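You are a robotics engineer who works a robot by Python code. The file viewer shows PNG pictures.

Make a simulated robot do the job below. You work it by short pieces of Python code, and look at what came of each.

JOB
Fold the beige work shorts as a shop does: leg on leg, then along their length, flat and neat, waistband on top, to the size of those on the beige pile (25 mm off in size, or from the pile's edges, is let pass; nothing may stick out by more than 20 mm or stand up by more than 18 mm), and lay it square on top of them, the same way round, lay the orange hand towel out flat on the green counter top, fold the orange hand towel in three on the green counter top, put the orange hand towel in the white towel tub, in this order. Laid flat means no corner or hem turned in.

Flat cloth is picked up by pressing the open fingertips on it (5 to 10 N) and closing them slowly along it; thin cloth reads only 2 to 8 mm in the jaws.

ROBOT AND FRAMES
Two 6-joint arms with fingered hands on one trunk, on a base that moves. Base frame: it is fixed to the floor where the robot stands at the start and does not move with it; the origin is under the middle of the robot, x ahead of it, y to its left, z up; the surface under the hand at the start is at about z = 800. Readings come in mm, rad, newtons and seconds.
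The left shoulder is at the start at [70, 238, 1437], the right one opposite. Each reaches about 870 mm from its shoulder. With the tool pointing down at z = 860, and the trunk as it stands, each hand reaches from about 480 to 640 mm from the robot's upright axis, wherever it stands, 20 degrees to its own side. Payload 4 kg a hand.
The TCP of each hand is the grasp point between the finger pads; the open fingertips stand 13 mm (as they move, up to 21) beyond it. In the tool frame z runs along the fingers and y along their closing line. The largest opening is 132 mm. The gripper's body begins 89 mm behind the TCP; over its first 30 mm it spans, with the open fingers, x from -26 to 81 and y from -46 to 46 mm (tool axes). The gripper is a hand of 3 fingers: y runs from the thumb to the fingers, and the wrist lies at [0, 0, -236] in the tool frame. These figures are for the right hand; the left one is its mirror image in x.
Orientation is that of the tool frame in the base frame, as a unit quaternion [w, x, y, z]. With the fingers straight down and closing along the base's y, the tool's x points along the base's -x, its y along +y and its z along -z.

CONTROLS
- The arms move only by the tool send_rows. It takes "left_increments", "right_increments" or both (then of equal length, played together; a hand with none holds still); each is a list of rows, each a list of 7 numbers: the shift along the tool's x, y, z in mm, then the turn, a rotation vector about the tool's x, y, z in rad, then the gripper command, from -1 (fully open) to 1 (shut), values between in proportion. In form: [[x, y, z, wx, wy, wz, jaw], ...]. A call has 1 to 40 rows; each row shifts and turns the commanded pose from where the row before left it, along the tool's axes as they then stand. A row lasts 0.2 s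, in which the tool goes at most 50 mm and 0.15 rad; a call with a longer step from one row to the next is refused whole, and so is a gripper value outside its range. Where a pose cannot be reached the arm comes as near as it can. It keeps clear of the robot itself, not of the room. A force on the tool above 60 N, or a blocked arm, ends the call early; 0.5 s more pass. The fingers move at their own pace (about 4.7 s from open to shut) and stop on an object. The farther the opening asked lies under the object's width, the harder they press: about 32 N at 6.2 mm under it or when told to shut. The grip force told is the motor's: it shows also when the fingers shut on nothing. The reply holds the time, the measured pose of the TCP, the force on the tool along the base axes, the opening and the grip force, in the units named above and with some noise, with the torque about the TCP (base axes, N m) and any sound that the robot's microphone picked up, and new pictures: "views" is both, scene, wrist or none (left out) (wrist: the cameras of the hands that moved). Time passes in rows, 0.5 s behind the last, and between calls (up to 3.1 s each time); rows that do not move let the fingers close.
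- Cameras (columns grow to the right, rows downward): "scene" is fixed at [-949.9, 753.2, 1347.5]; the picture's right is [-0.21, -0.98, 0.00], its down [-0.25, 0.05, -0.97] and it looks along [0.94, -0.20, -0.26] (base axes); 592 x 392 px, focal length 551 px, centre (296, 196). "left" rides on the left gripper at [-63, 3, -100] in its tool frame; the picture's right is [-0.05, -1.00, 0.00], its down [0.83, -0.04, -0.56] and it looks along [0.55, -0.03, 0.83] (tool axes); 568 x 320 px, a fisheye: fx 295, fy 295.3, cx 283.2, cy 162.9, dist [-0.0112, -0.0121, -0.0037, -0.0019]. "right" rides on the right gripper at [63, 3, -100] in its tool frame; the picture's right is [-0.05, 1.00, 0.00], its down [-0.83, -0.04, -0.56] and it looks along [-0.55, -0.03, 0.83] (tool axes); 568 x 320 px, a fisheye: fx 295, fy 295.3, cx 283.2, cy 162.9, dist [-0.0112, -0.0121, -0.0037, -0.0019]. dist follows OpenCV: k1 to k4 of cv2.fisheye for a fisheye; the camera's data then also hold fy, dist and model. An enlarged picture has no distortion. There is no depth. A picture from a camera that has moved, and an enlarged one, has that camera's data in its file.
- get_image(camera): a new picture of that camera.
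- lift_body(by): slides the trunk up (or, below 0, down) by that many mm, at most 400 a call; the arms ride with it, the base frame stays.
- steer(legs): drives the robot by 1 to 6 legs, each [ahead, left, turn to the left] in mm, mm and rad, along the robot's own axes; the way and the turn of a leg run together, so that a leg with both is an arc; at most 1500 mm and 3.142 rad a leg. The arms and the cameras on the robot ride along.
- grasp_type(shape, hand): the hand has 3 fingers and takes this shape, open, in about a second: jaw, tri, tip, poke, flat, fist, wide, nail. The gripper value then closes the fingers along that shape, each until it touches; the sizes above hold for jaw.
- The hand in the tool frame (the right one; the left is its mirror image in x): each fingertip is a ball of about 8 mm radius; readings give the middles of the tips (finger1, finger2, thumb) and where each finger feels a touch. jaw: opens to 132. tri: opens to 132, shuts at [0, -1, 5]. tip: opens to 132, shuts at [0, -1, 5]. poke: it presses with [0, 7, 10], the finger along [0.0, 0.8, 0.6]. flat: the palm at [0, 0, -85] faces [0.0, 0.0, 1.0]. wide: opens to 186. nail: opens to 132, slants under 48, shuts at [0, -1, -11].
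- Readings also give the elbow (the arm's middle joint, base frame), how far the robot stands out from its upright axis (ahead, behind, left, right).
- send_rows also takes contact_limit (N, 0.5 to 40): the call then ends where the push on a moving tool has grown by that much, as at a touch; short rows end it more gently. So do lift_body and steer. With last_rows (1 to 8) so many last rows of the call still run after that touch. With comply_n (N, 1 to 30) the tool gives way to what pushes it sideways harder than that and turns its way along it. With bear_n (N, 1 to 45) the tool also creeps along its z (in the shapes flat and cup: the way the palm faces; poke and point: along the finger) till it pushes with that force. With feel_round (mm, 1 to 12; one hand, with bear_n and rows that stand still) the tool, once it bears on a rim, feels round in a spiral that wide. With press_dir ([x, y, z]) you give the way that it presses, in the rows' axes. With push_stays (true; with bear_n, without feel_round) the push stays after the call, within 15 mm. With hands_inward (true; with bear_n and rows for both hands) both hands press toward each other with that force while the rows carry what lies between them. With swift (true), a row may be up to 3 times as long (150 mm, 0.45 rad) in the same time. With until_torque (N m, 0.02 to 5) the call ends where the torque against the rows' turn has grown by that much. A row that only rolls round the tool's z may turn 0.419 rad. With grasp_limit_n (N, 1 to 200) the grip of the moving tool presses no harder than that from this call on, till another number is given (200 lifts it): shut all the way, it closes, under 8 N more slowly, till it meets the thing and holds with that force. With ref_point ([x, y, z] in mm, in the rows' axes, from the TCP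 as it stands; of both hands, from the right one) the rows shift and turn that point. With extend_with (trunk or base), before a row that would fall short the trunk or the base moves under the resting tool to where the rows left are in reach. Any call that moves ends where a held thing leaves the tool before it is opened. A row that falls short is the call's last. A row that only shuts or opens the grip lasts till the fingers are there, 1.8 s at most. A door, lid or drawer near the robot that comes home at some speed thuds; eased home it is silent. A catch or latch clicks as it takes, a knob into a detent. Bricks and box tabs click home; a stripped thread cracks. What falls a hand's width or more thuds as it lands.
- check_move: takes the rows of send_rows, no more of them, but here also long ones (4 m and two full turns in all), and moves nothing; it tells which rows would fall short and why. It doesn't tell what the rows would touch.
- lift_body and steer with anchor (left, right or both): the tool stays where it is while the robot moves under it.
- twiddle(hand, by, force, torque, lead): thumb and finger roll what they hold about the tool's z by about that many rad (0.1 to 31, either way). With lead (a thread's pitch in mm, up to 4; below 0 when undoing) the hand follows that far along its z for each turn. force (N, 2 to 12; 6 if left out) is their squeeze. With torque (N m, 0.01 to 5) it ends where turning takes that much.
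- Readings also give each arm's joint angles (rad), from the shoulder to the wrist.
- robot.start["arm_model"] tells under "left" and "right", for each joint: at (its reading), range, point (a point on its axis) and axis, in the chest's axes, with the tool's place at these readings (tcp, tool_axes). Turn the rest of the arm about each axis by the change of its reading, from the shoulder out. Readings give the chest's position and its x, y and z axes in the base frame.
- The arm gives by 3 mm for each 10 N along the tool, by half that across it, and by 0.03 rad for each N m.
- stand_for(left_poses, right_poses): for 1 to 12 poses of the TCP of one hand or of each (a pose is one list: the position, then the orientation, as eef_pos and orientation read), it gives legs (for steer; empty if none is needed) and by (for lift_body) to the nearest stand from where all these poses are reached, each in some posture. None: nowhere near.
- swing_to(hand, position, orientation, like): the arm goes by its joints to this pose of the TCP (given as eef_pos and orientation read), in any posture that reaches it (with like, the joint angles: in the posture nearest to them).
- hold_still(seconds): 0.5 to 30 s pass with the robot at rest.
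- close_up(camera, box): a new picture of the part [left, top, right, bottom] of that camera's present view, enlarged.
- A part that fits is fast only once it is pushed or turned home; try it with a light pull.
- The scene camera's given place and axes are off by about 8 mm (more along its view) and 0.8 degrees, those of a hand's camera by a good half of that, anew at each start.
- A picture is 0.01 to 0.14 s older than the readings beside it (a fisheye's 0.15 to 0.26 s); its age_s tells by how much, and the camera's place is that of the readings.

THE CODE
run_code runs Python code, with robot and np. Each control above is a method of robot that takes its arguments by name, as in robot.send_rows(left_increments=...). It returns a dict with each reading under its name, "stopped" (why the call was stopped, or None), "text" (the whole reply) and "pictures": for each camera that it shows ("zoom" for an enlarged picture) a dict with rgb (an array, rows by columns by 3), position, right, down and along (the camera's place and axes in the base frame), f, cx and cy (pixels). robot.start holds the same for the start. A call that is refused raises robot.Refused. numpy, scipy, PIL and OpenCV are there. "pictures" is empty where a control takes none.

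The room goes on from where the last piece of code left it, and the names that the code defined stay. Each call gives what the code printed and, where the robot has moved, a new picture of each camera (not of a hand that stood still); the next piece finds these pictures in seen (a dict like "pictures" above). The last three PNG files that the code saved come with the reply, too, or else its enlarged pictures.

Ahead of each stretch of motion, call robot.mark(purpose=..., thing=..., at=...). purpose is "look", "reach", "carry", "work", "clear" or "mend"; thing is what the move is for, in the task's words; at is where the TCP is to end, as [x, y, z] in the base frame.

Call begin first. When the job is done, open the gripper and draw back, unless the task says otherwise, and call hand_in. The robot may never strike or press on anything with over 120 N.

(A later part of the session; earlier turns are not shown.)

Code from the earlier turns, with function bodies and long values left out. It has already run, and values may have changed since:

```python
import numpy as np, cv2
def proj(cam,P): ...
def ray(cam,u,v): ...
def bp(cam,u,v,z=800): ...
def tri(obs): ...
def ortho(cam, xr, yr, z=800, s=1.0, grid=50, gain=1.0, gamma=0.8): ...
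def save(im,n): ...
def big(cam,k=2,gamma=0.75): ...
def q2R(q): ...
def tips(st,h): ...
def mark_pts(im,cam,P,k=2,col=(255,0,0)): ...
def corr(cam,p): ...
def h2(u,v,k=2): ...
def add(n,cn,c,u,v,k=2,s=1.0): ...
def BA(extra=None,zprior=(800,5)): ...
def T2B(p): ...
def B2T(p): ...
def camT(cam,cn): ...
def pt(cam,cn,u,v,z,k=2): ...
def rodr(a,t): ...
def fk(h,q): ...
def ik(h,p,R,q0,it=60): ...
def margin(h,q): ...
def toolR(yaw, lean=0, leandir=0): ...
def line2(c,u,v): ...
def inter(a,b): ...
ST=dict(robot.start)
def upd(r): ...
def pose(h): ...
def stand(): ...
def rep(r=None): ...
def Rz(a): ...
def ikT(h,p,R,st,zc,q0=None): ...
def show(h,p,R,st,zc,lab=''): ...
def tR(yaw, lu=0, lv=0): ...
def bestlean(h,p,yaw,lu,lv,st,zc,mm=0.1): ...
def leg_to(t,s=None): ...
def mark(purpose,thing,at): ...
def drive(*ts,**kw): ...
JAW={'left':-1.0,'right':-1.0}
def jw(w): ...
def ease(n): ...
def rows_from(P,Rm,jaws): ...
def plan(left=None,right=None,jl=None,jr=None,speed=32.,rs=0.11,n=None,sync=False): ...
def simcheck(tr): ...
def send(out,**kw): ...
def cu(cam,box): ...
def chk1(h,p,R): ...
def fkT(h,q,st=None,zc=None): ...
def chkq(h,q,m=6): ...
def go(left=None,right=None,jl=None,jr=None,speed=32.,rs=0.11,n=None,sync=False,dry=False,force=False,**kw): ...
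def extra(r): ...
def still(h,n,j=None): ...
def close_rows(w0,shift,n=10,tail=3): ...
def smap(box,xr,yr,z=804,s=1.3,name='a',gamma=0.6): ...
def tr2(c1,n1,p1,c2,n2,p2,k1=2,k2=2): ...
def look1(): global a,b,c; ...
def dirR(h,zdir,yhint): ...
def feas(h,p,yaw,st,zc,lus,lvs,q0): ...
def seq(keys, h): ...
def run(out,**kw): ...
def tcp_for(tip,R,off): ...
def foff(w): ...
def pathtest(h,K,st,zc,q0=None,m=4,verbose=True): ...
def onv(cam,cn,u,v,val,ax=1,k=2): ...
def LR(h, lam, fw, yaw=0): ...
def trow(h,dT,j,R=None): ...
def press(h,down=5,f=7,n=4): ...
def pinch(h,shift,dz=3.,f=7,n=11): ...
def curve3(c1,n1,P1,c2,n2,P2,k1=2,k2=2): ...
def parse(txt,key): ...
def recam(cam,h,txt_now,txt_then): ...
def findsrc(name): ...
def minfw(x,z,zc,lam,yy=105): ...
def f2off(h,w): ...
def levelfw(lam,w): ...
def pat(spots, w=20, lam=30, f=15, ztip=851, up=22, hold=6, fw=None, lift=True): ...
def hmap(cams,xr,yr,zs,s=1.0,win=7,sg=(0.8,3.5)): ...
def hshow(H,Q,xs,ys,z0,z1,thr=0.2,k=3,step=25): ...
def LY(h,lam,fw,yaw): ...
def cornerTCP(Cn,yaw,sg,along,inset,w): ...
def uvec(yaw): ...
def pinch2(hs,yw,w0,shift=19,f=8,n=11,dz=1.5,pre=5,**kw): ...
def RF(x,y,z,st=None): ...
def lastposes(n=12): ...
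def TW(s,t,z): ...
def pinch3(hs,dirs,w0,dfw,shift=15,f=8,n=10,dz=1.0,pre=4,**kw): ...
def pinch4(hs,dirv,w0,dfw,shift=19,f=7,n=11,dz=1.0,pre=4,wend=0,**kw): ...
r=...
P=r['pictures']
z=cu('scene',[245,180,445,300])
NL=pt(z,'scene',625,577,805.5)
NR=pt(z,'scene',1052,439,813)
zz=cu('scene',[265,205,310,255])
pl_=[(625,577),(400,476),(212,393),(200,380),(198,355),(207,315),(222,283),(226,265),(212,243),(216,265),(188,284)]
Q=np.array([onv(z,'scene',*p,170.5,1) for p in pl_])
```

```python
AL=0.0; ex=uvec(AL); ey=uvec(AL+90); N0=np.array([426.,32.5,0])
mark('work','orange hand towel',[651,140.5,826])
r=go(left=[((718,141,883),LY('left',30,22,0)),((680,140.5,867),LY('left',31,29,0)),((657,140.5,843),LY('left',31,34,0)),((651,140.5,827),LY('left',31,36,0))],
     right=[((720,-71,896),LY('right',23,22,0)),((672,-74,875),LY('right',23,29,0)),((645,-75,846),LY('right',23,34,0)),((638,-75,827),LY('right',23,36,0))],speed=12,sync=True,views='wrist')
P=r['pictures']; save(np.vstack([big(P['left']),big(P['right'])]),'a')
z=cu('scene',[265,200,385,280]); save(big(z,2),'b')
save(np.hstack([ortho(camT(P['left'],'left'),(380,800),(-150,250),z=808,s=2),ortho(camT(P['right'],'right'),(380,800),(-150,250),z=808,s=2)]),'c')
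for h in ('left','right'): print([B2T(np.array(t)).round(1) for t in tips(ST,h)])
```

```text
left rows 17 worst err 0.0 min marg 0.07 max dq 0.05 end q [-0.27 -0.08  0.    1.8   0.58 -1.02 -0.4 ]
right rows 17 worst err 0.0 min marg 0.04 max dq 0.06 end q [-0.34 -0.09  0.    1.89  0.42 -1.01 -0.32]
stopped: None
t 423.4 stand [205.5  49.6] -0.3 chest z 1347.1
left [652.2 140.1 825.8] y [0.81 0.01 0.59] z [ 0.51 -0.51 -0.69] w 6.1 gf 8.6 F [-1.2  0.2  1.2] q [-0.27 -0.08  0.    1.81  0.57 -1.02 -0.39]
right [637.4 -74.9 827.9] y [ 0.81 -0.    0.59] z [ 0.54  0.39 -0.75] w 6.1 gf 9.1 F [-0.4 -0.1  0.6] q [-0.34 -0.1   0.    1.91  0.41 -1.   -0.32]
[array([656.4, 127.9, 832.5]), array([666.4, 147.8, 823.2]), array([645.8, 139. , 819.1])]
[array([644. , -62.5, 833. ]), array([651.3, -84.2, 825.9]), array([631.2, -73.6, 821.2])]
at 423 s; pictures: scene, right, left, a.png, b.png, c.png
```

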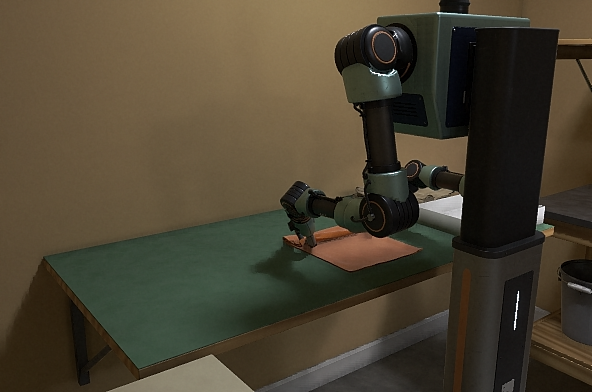

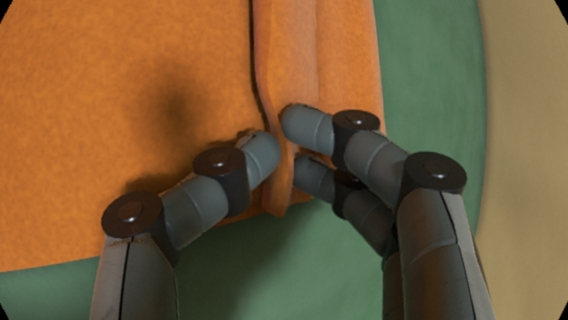

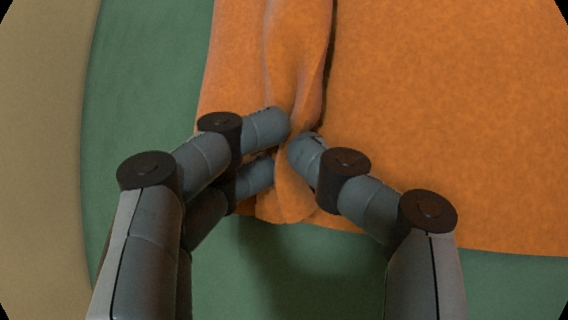

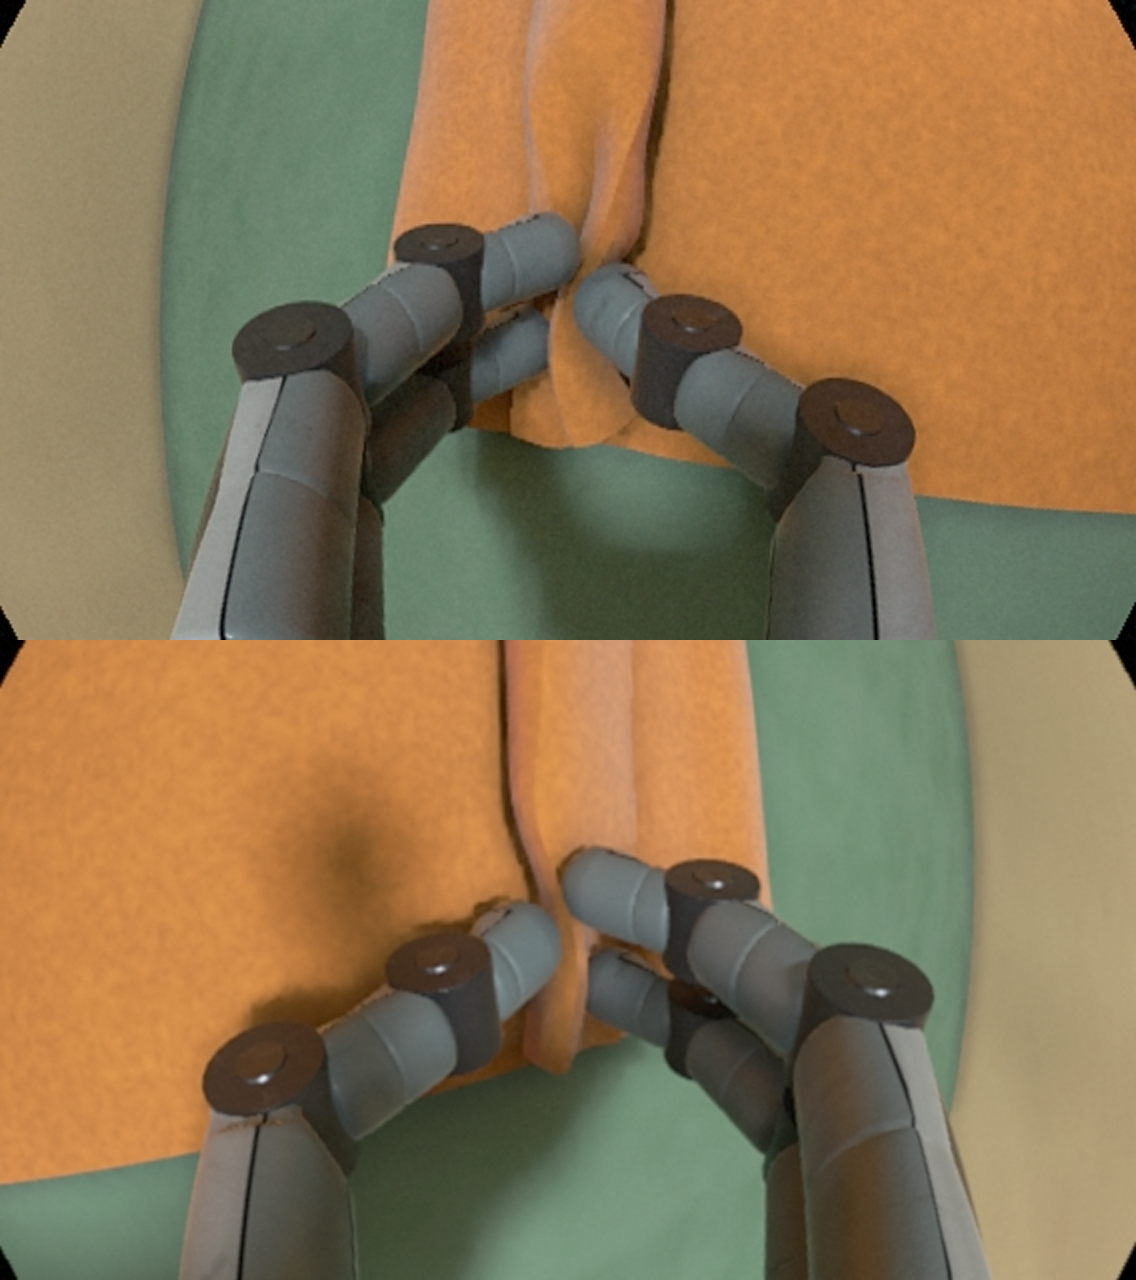

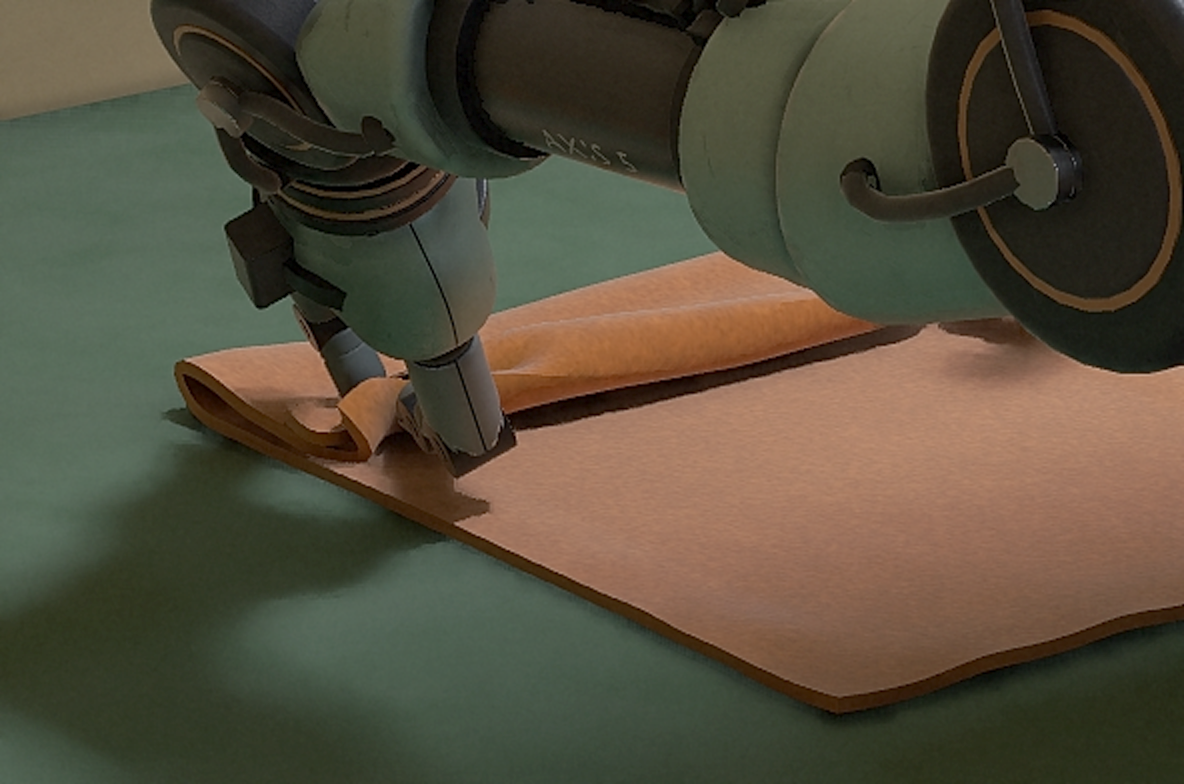

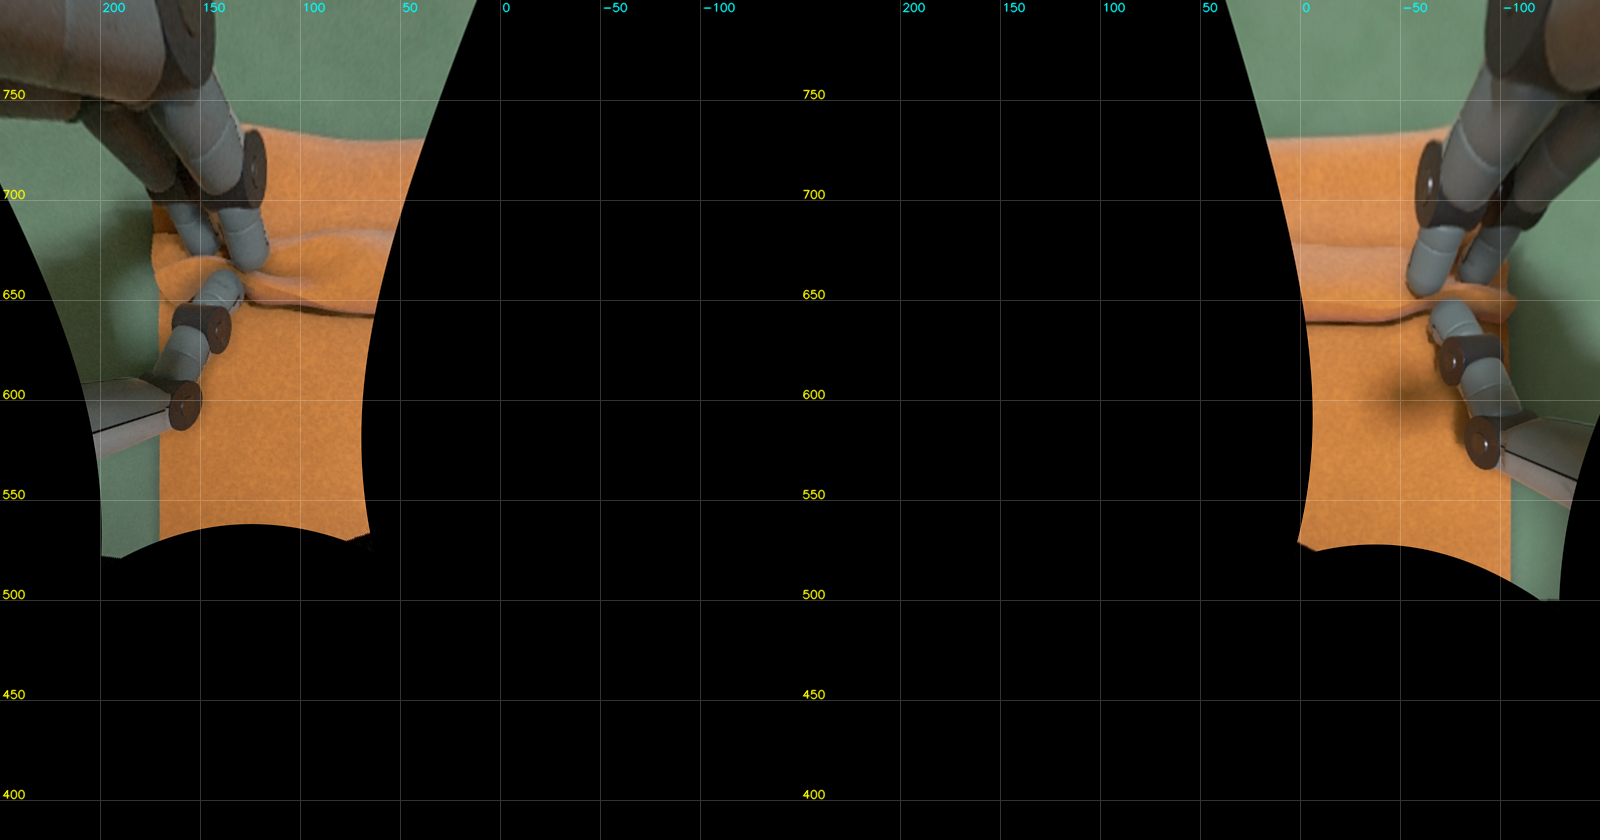

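```python
out={}
for h in ('left','right'):
    p,R=pose(h); y=R[:,1]
    JAW[h]=jw(8)
    out[h]=seq([(p+y*3+[0,0,0.5],None,14,2),(p+y*24+[-3,0,5],None,54,7),(None,None,54,2)],h)
mark('clear','orange hand towel',pose('left')[0]+[16,0,19])
r=run(out,views='wrist')
P=r['pictures']; save(np.vstack([big(P['left']),big(P['right'])]),'a')
z=cu('scene',[265,200,385,280]); save(big(z,2),'b')
for h in ('left','right'): print([B2T(np.array(t)).round(1) for t in tips(ST,h)])
```

```text
stopped: None
t 425.7 stand [205.5  49.6] -0.3 chest z 1347.0
left [668.3 140.8 844.1] y [0.81 0.01 0.59] z [ 0.51 -0.51 -0.69] w 53.1 gf 0.0 F [-0.6  0.3  0.2] q [-0.23 -0.08  0.    1.83  0.55 -1.07 -0.34]
right [654.3 -74.7 846.2] y [ 0.81 -0.    0.59] z [ 0.55  0.38 -0.74] w 53.4 gf 0.0 F [-0.5 -0.2  0.5] q [-0.3  -0.11  0.    1.93  0.38 -1.07 -0.29]
  >> left_mean force: [-0.61, -0.08, 0.22]
  >> right_mean force: [-0.39, -0.4, 0.35]
[array([695.8, 128.5, 866.3]), array([702.2, 149. , 856. ]), array([641. , 138.7, 820.1])]
[array([682.7, -61.7, 866.5]), array([687.4, -83.5, 860. ]), array([627.1, -73.8, 822. ])]
at 426 s; pictures: scene, right, left, a.png, b.png
```

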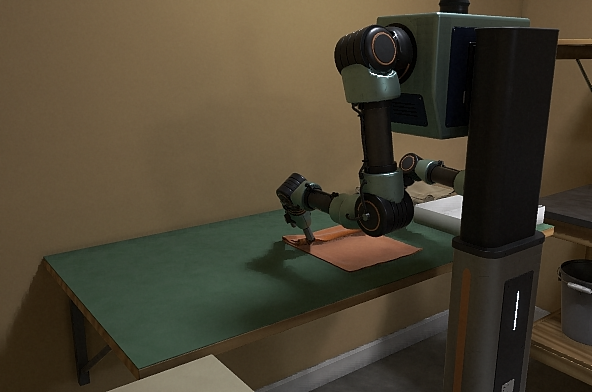

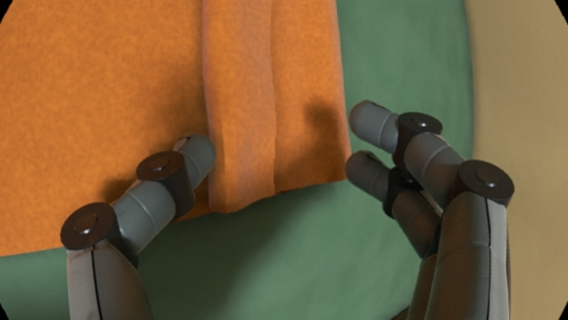

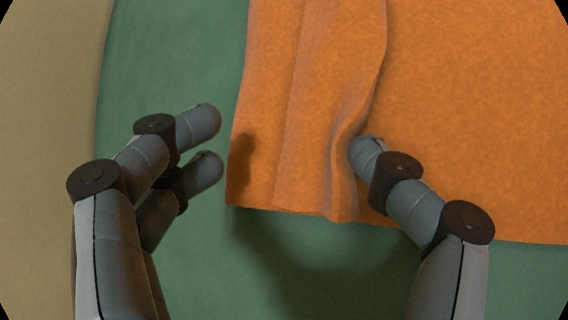

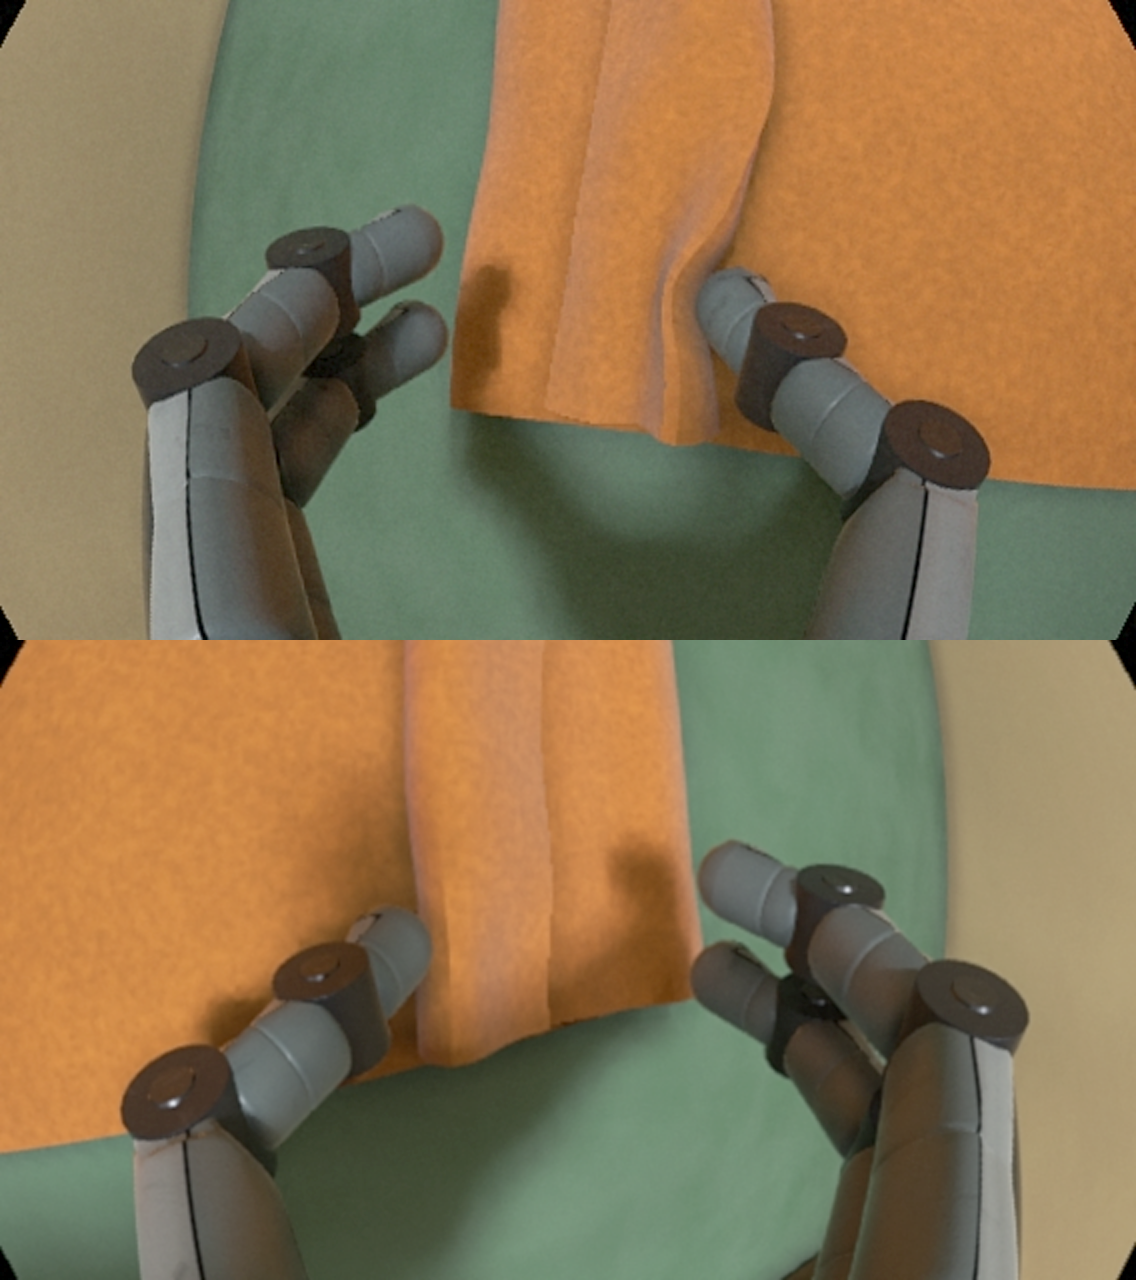

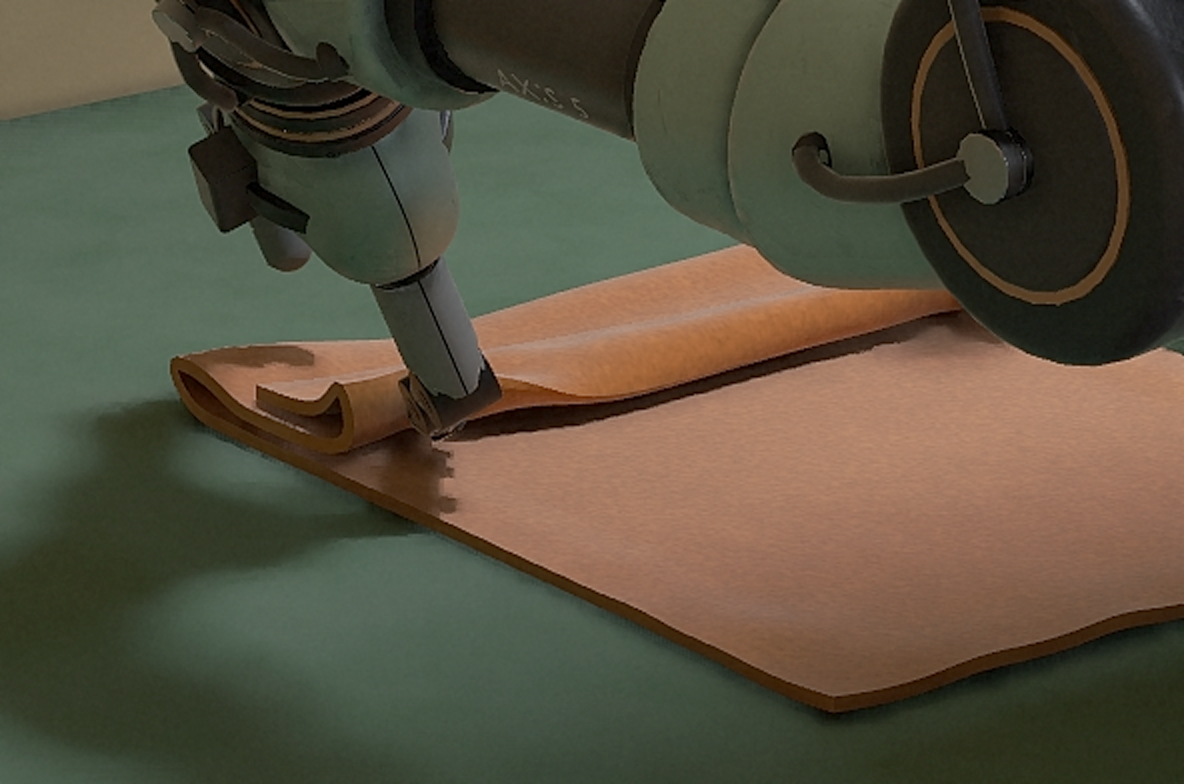

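```python
zz=cu('scene',[278,226,314,250]); save(big(zz,2),'a')
save(np.hstack([ortho(camT(P['left'],'left'),(560,780),(-130,190),z=816,s=2.5,grid=25),ortho(camT(P['right'],'right'),(560,780),(-130,190),z=816,s=2.5,grid=25)]),'b')
print('hem corner',tr2(P['left'],'left',(547,408),z,'scene',(258,387)))
print('crease corner',tr2(P['left'],'left',(452,406),z,'scene',(172,365)))
print('fold2 corner',tr2(P['left'],'left',(672,444),z,'scene',(338,383)))
for p in [(178,360),(210,368),(240,395),(270,415),(300,428),(330,440),(345,450),(355,425),(258,387),(258,400)]: print(p,onv(z,'scene',*p,171,1).round(1))
```

```text
hem corner (array([692.3, 166.5, 818.5]), 1.1)
crease corner (array([729.3, 172. , 816.8]), 1.4)
fold2 corner (array([651.1, 167. , 830.8]), 0.3)
(178, 360) [725.9 171.  818. ]
(210, 368) [709.2 171.  820.1]
(240, 395) [693.9 171.  815.7]
(270, 415) [678.7 171.  813.7]
(300, 428) [663.8 171.  813.9]
(330, 440) [649.1 171.  814.3]
(345, 450) [641.8 171.  813.3]
(355, 425) [637.  171.  822.4]
(258, 387) [684.8 171.  820.8]
(258, 400) [684.8 171.  816.7]
at 426 s; pictures: a.png, b.png
```

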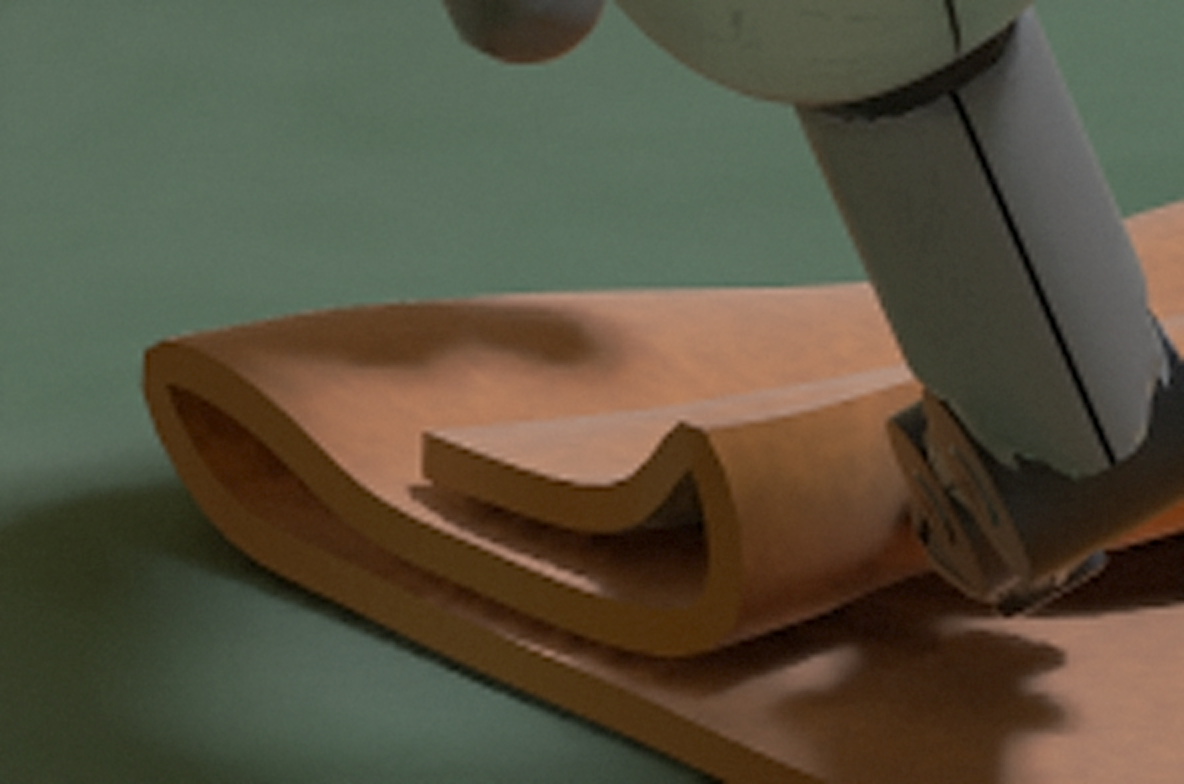

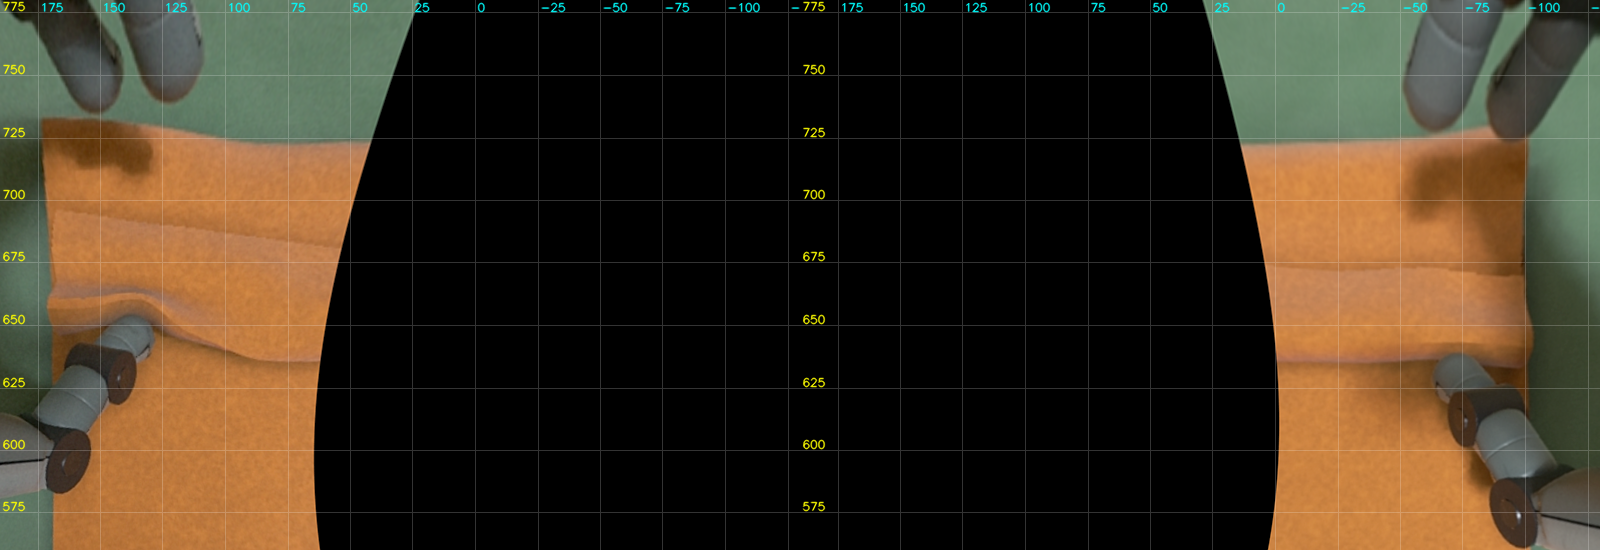

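```python
st=stand()
RL=LY('left',33,-6,0); RR=LY('right',30,-6,0); w=54
fl0=np.array([701,132,826.]); fr0=np.array([686,-52,826.])
pl0=tcp_for(fl0,RL,f2off('left',w)); pr0=tcp_for(fr0,RR,f2off('right',w))
for h,p,R in (('left',pl0,RL),('right',pr0,RR)):
    show(h,p,R,st,1347); show(h,p+[-110,0,-7],R,st,1347)
pl,_=pose('left'); pr,_=pose('right')
mark('reach','orange hand towel',pl0)
r=go(left=[(pl+[-9,0,3],None),(pl+[-8,-8,16],LY('left',32,16,0)),(pl0+[0,0,10],LY('left',33,0,0)),(pl0,RL)],
     right=[(pr+[-9,0,3],None),(pr+[-8,14,16],LY('right',27,16,0)),(pr0+[0,0,10],LY('right',30,0,0)),(pr0,RR)],speed=12,sync=True,views='wrist')
P=r['pictures']; save(np.vstack([big(P['left']),big(P['right'])]),'a')
z=cu('scene',[270,205,360,265]); save(big(z,2),'b')
for h in ('left','right'): print([B2T(np.array(t)).round(1) for t in tips(ST,h)])
```

```text
left [667. 124. 840.] err 0.0 marg 0.07 [ 0.21 -0.08  0.    1.43  0.51 -1.72  0.11]
 left [557. 124. 833.] err 0.0 marg 0.04 [-0.13 -0.11  0.    1.8   0.47 -1.75  0.1 ]
 right [652. -44. 840.] err 0.0 marg 0.07 [ 0.17 -0.08  0.    1.5   0.45 -1.76  0.11]
 right [542. -44. 833.] err 0.0 marg 0.04 [-0.17 -0.11  0.    1.86  0.42 -1.78  0.08]
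left rows 11 worst err 0.0 min marg 0.06 max dq 0.13 end q [ 0.21 -0.08  0.    1.43  0.51 -1.72  0.11]
right rows 11 worst err 0.0 min marg 0.04 max dq 0.14 end q [ 0.17 -0.08  0.    1.5   0.45 -1.76  0.11]
stopped: None
t 428.3 stand [205.5  49.6] -0.3 chest z 1347.0
left [667.1 124.4 841.2] y [ 1.   0.  -0.1] z [-0.08 -0.54 -0.84] w 53.4 gf 0.0 F [0.  0.1 0.2] q [ 0.2  -0.08  0.    1.47  0.5  -1.72  0.12]
right [652.1 -44.1 840.4] y [ 0.99  0.   -0.11] z [-0.09  0.51 -0.86] w 53.4 gf 0.0 F [-0.8 -0.7  1.1] q [ 0.17 -0.08  0.    1.52  0.46 -1.76  0.11]
[array([702.4, 112. , 840. ]), array([700.4, 132.1, 827.3]), array([630.8, 122.3, 841.5])]
[array([686.9, -31.1, 838.1]), array([685.8, -51.6, 827.2]), array([615.7, -42.8, 840.9])]
at 428 s; pictures: scene, right, left, a.png, b.png
```

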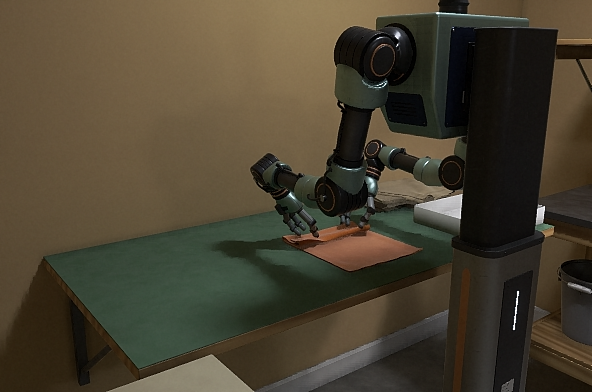

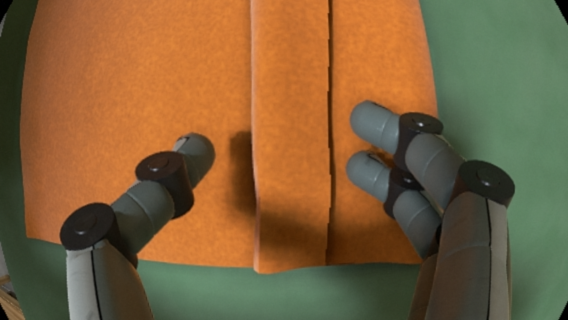

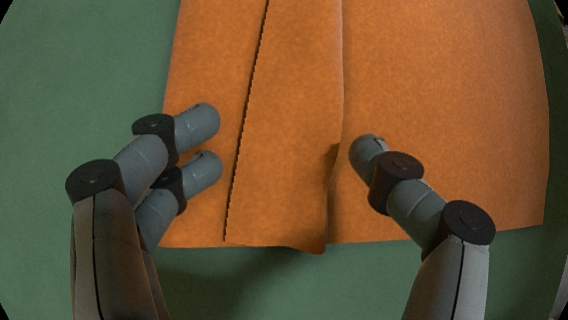

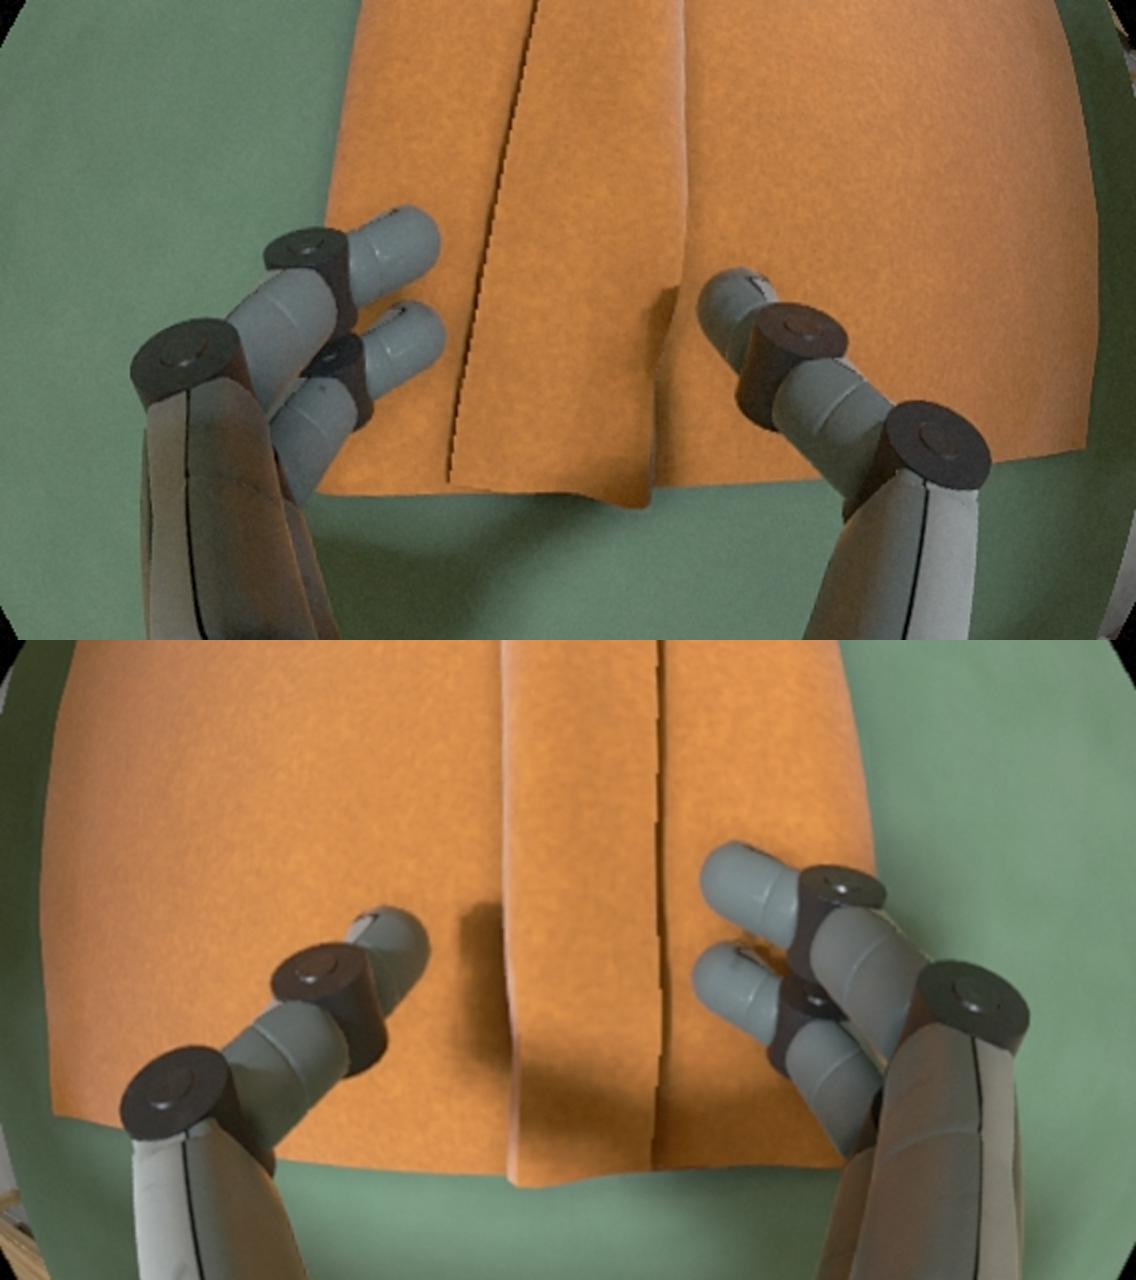

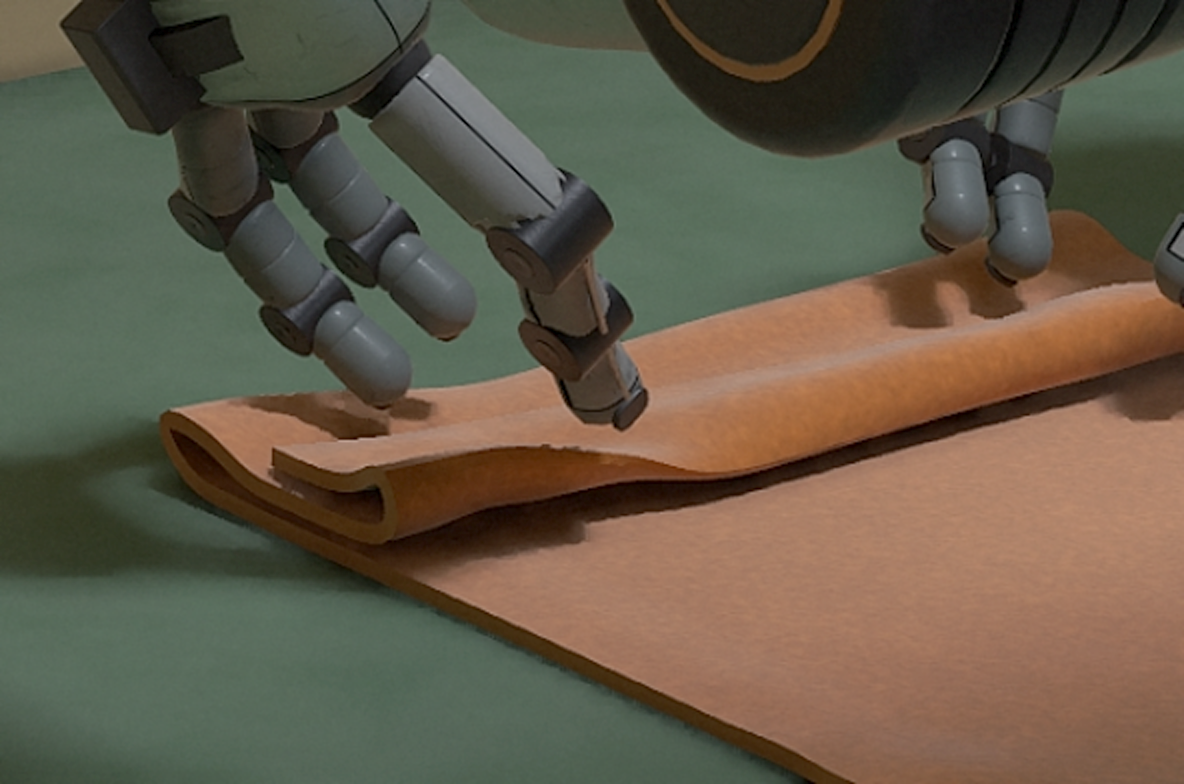

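```python
pl,_=pose('left'); pr,_=pose('right')
mark('work','orange hand towel',pl+[-115,0,-8])
r=go(left=[(pl+[-2,0,-7.5],None),(pl+[-14,0,-8.3],None),(pl+[-62,0,-8],None)],right=[(pr+[-2,0,-7.5],None),(pr+[-14,0,-8.3],None),(pr+[-56,0,-8],None)],speed=7,sync=True,views='wrist')
P=r['pictures']; save(np.vstack([big(P['left']),big(P['right'])]),'a')
z=cu('scene',[275,212,365,272]); save(big(z,2),'b')
for h in ('left','right'): print([B2T(np.array(t)).round(1) for t in tips(ST,h)])
```

```text
left rows 13 worst err 0.0 min marg 0.05 max dq 0.03 end q [ 0.01 -0.1   0.    1.66  0.48 -1.74  0.11]
right rows 13 worst err 0.0 min marg 0.06 max dq 0.03 end q [-0.   -0.09  0.    1.69  0.45 -1.77  0.1 ]
stopped: None
t 431.2 stand [205.5  49.6] -0.3 chest z 1347.1
left [605.  124.9 832.3] y [ 1.   0.  -0.1] z [-0.08 -0.54 -0.84] w 53.4 gf 0.0 F [0.2 0.6 0.5] q [ 0.   -0.1   0.    1.67  0.48 -1.74  0.11]
right [595.9 -44.4 832.2] y [ 0.99 -0.   -0.11] z [-0.09  0.5  -0.86] w 53.6 gf 0.0 F [ 0.1 -0.6  0.8] q [-0.01 -0.09  0.    1.7   0.45 -1.77  0.1 ]
[array([640.3, 112.4, 831.1]), array([638.3, 132.5, 818.4]), array([568.7, 122.8, 832.6])]
[array([630.8, -31.4, 829.9]), array([629.6, -52. , 819.1]), array([559.6, -43.1, 832.7])]
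at 431 s; pictures: scene, right, left, a.png, b.png
```

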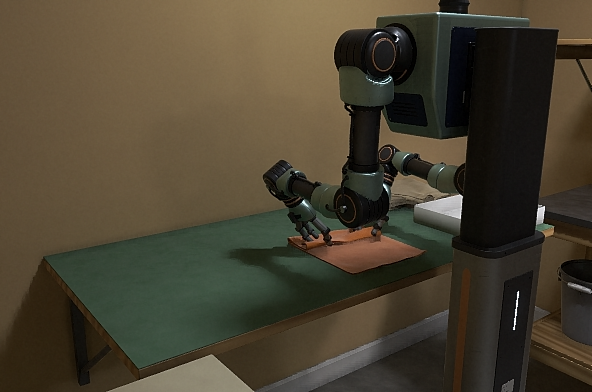

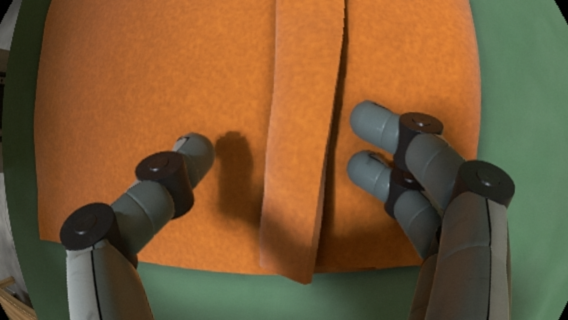

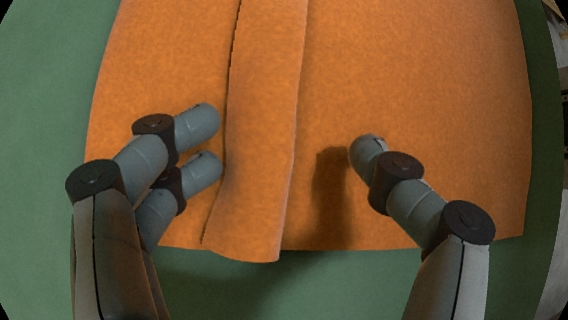

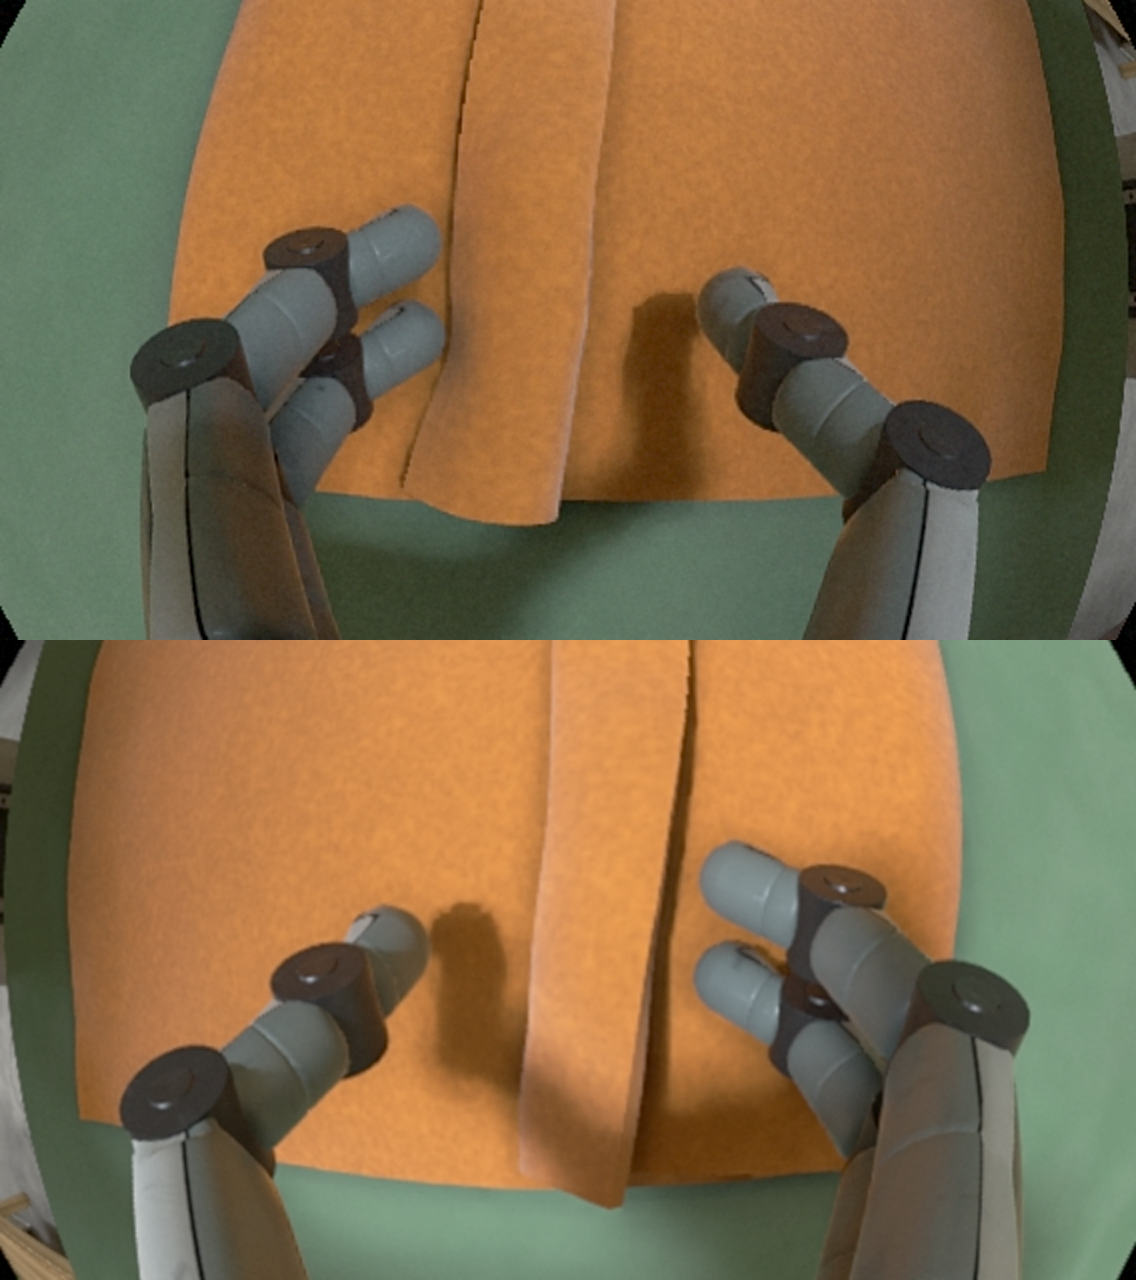

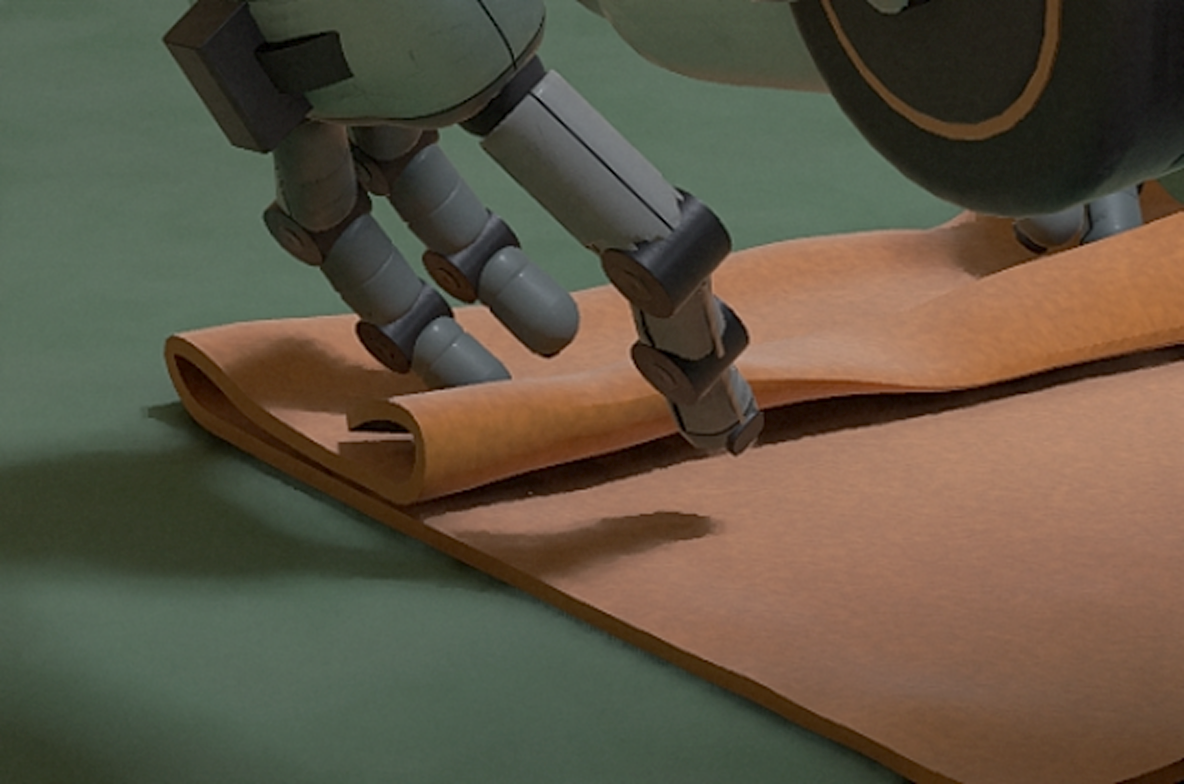

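```python
save(np.hstack([ortho(camT(P['left'],'left'),(380,760),(-130,190),z=812,s=2.4,grid=25),ortho(camT(P['right'],'right'),(380,760),(-130,190),z=812,s=2.4,grid=25)]),'b')
print('NL',pt(P['left'],'left',1046,470,805),'NR',pt(P['right'],'right',80,1118-640,812))
print('crease corner',onv(z,'scene',168,345,172,1).round(1),'fold2',onv(z,'scene',425,450,171,1).round(1),'hem',tr2(P['left'],'left',(402,487),z,'scene',(349,405)))
print('crease L cam',[pt(P['left'],'left',*p,815) for p in ((240,5),(190,180),(170,310))])
print('crease R cam',[pt(P['right'],'right',p[0],p[1]-640,815) for p in ((940,645),(960,800),(955,950))])
```

```text
NL [407.2 176.7 805. ] NR [397.3 -99.9 812. ]
crease corner [700.1 172.  820.1] fold2 [607.2 171.  821.7] hem (array([641.4, 165.5, 821.1]), 0.0)
crease L cam [array([697.9,  44.5, 815. ]), array([702.7,  94.6, 815. ]), array([705.7, 127.8, 815. ])]
crease R cam [array([699.1,  35.1, 815. ]), array([695.7,  -9.1, 815. ]), array([690.8, -46.5, 815. ])]
at 431 s; pictures: b.png
```

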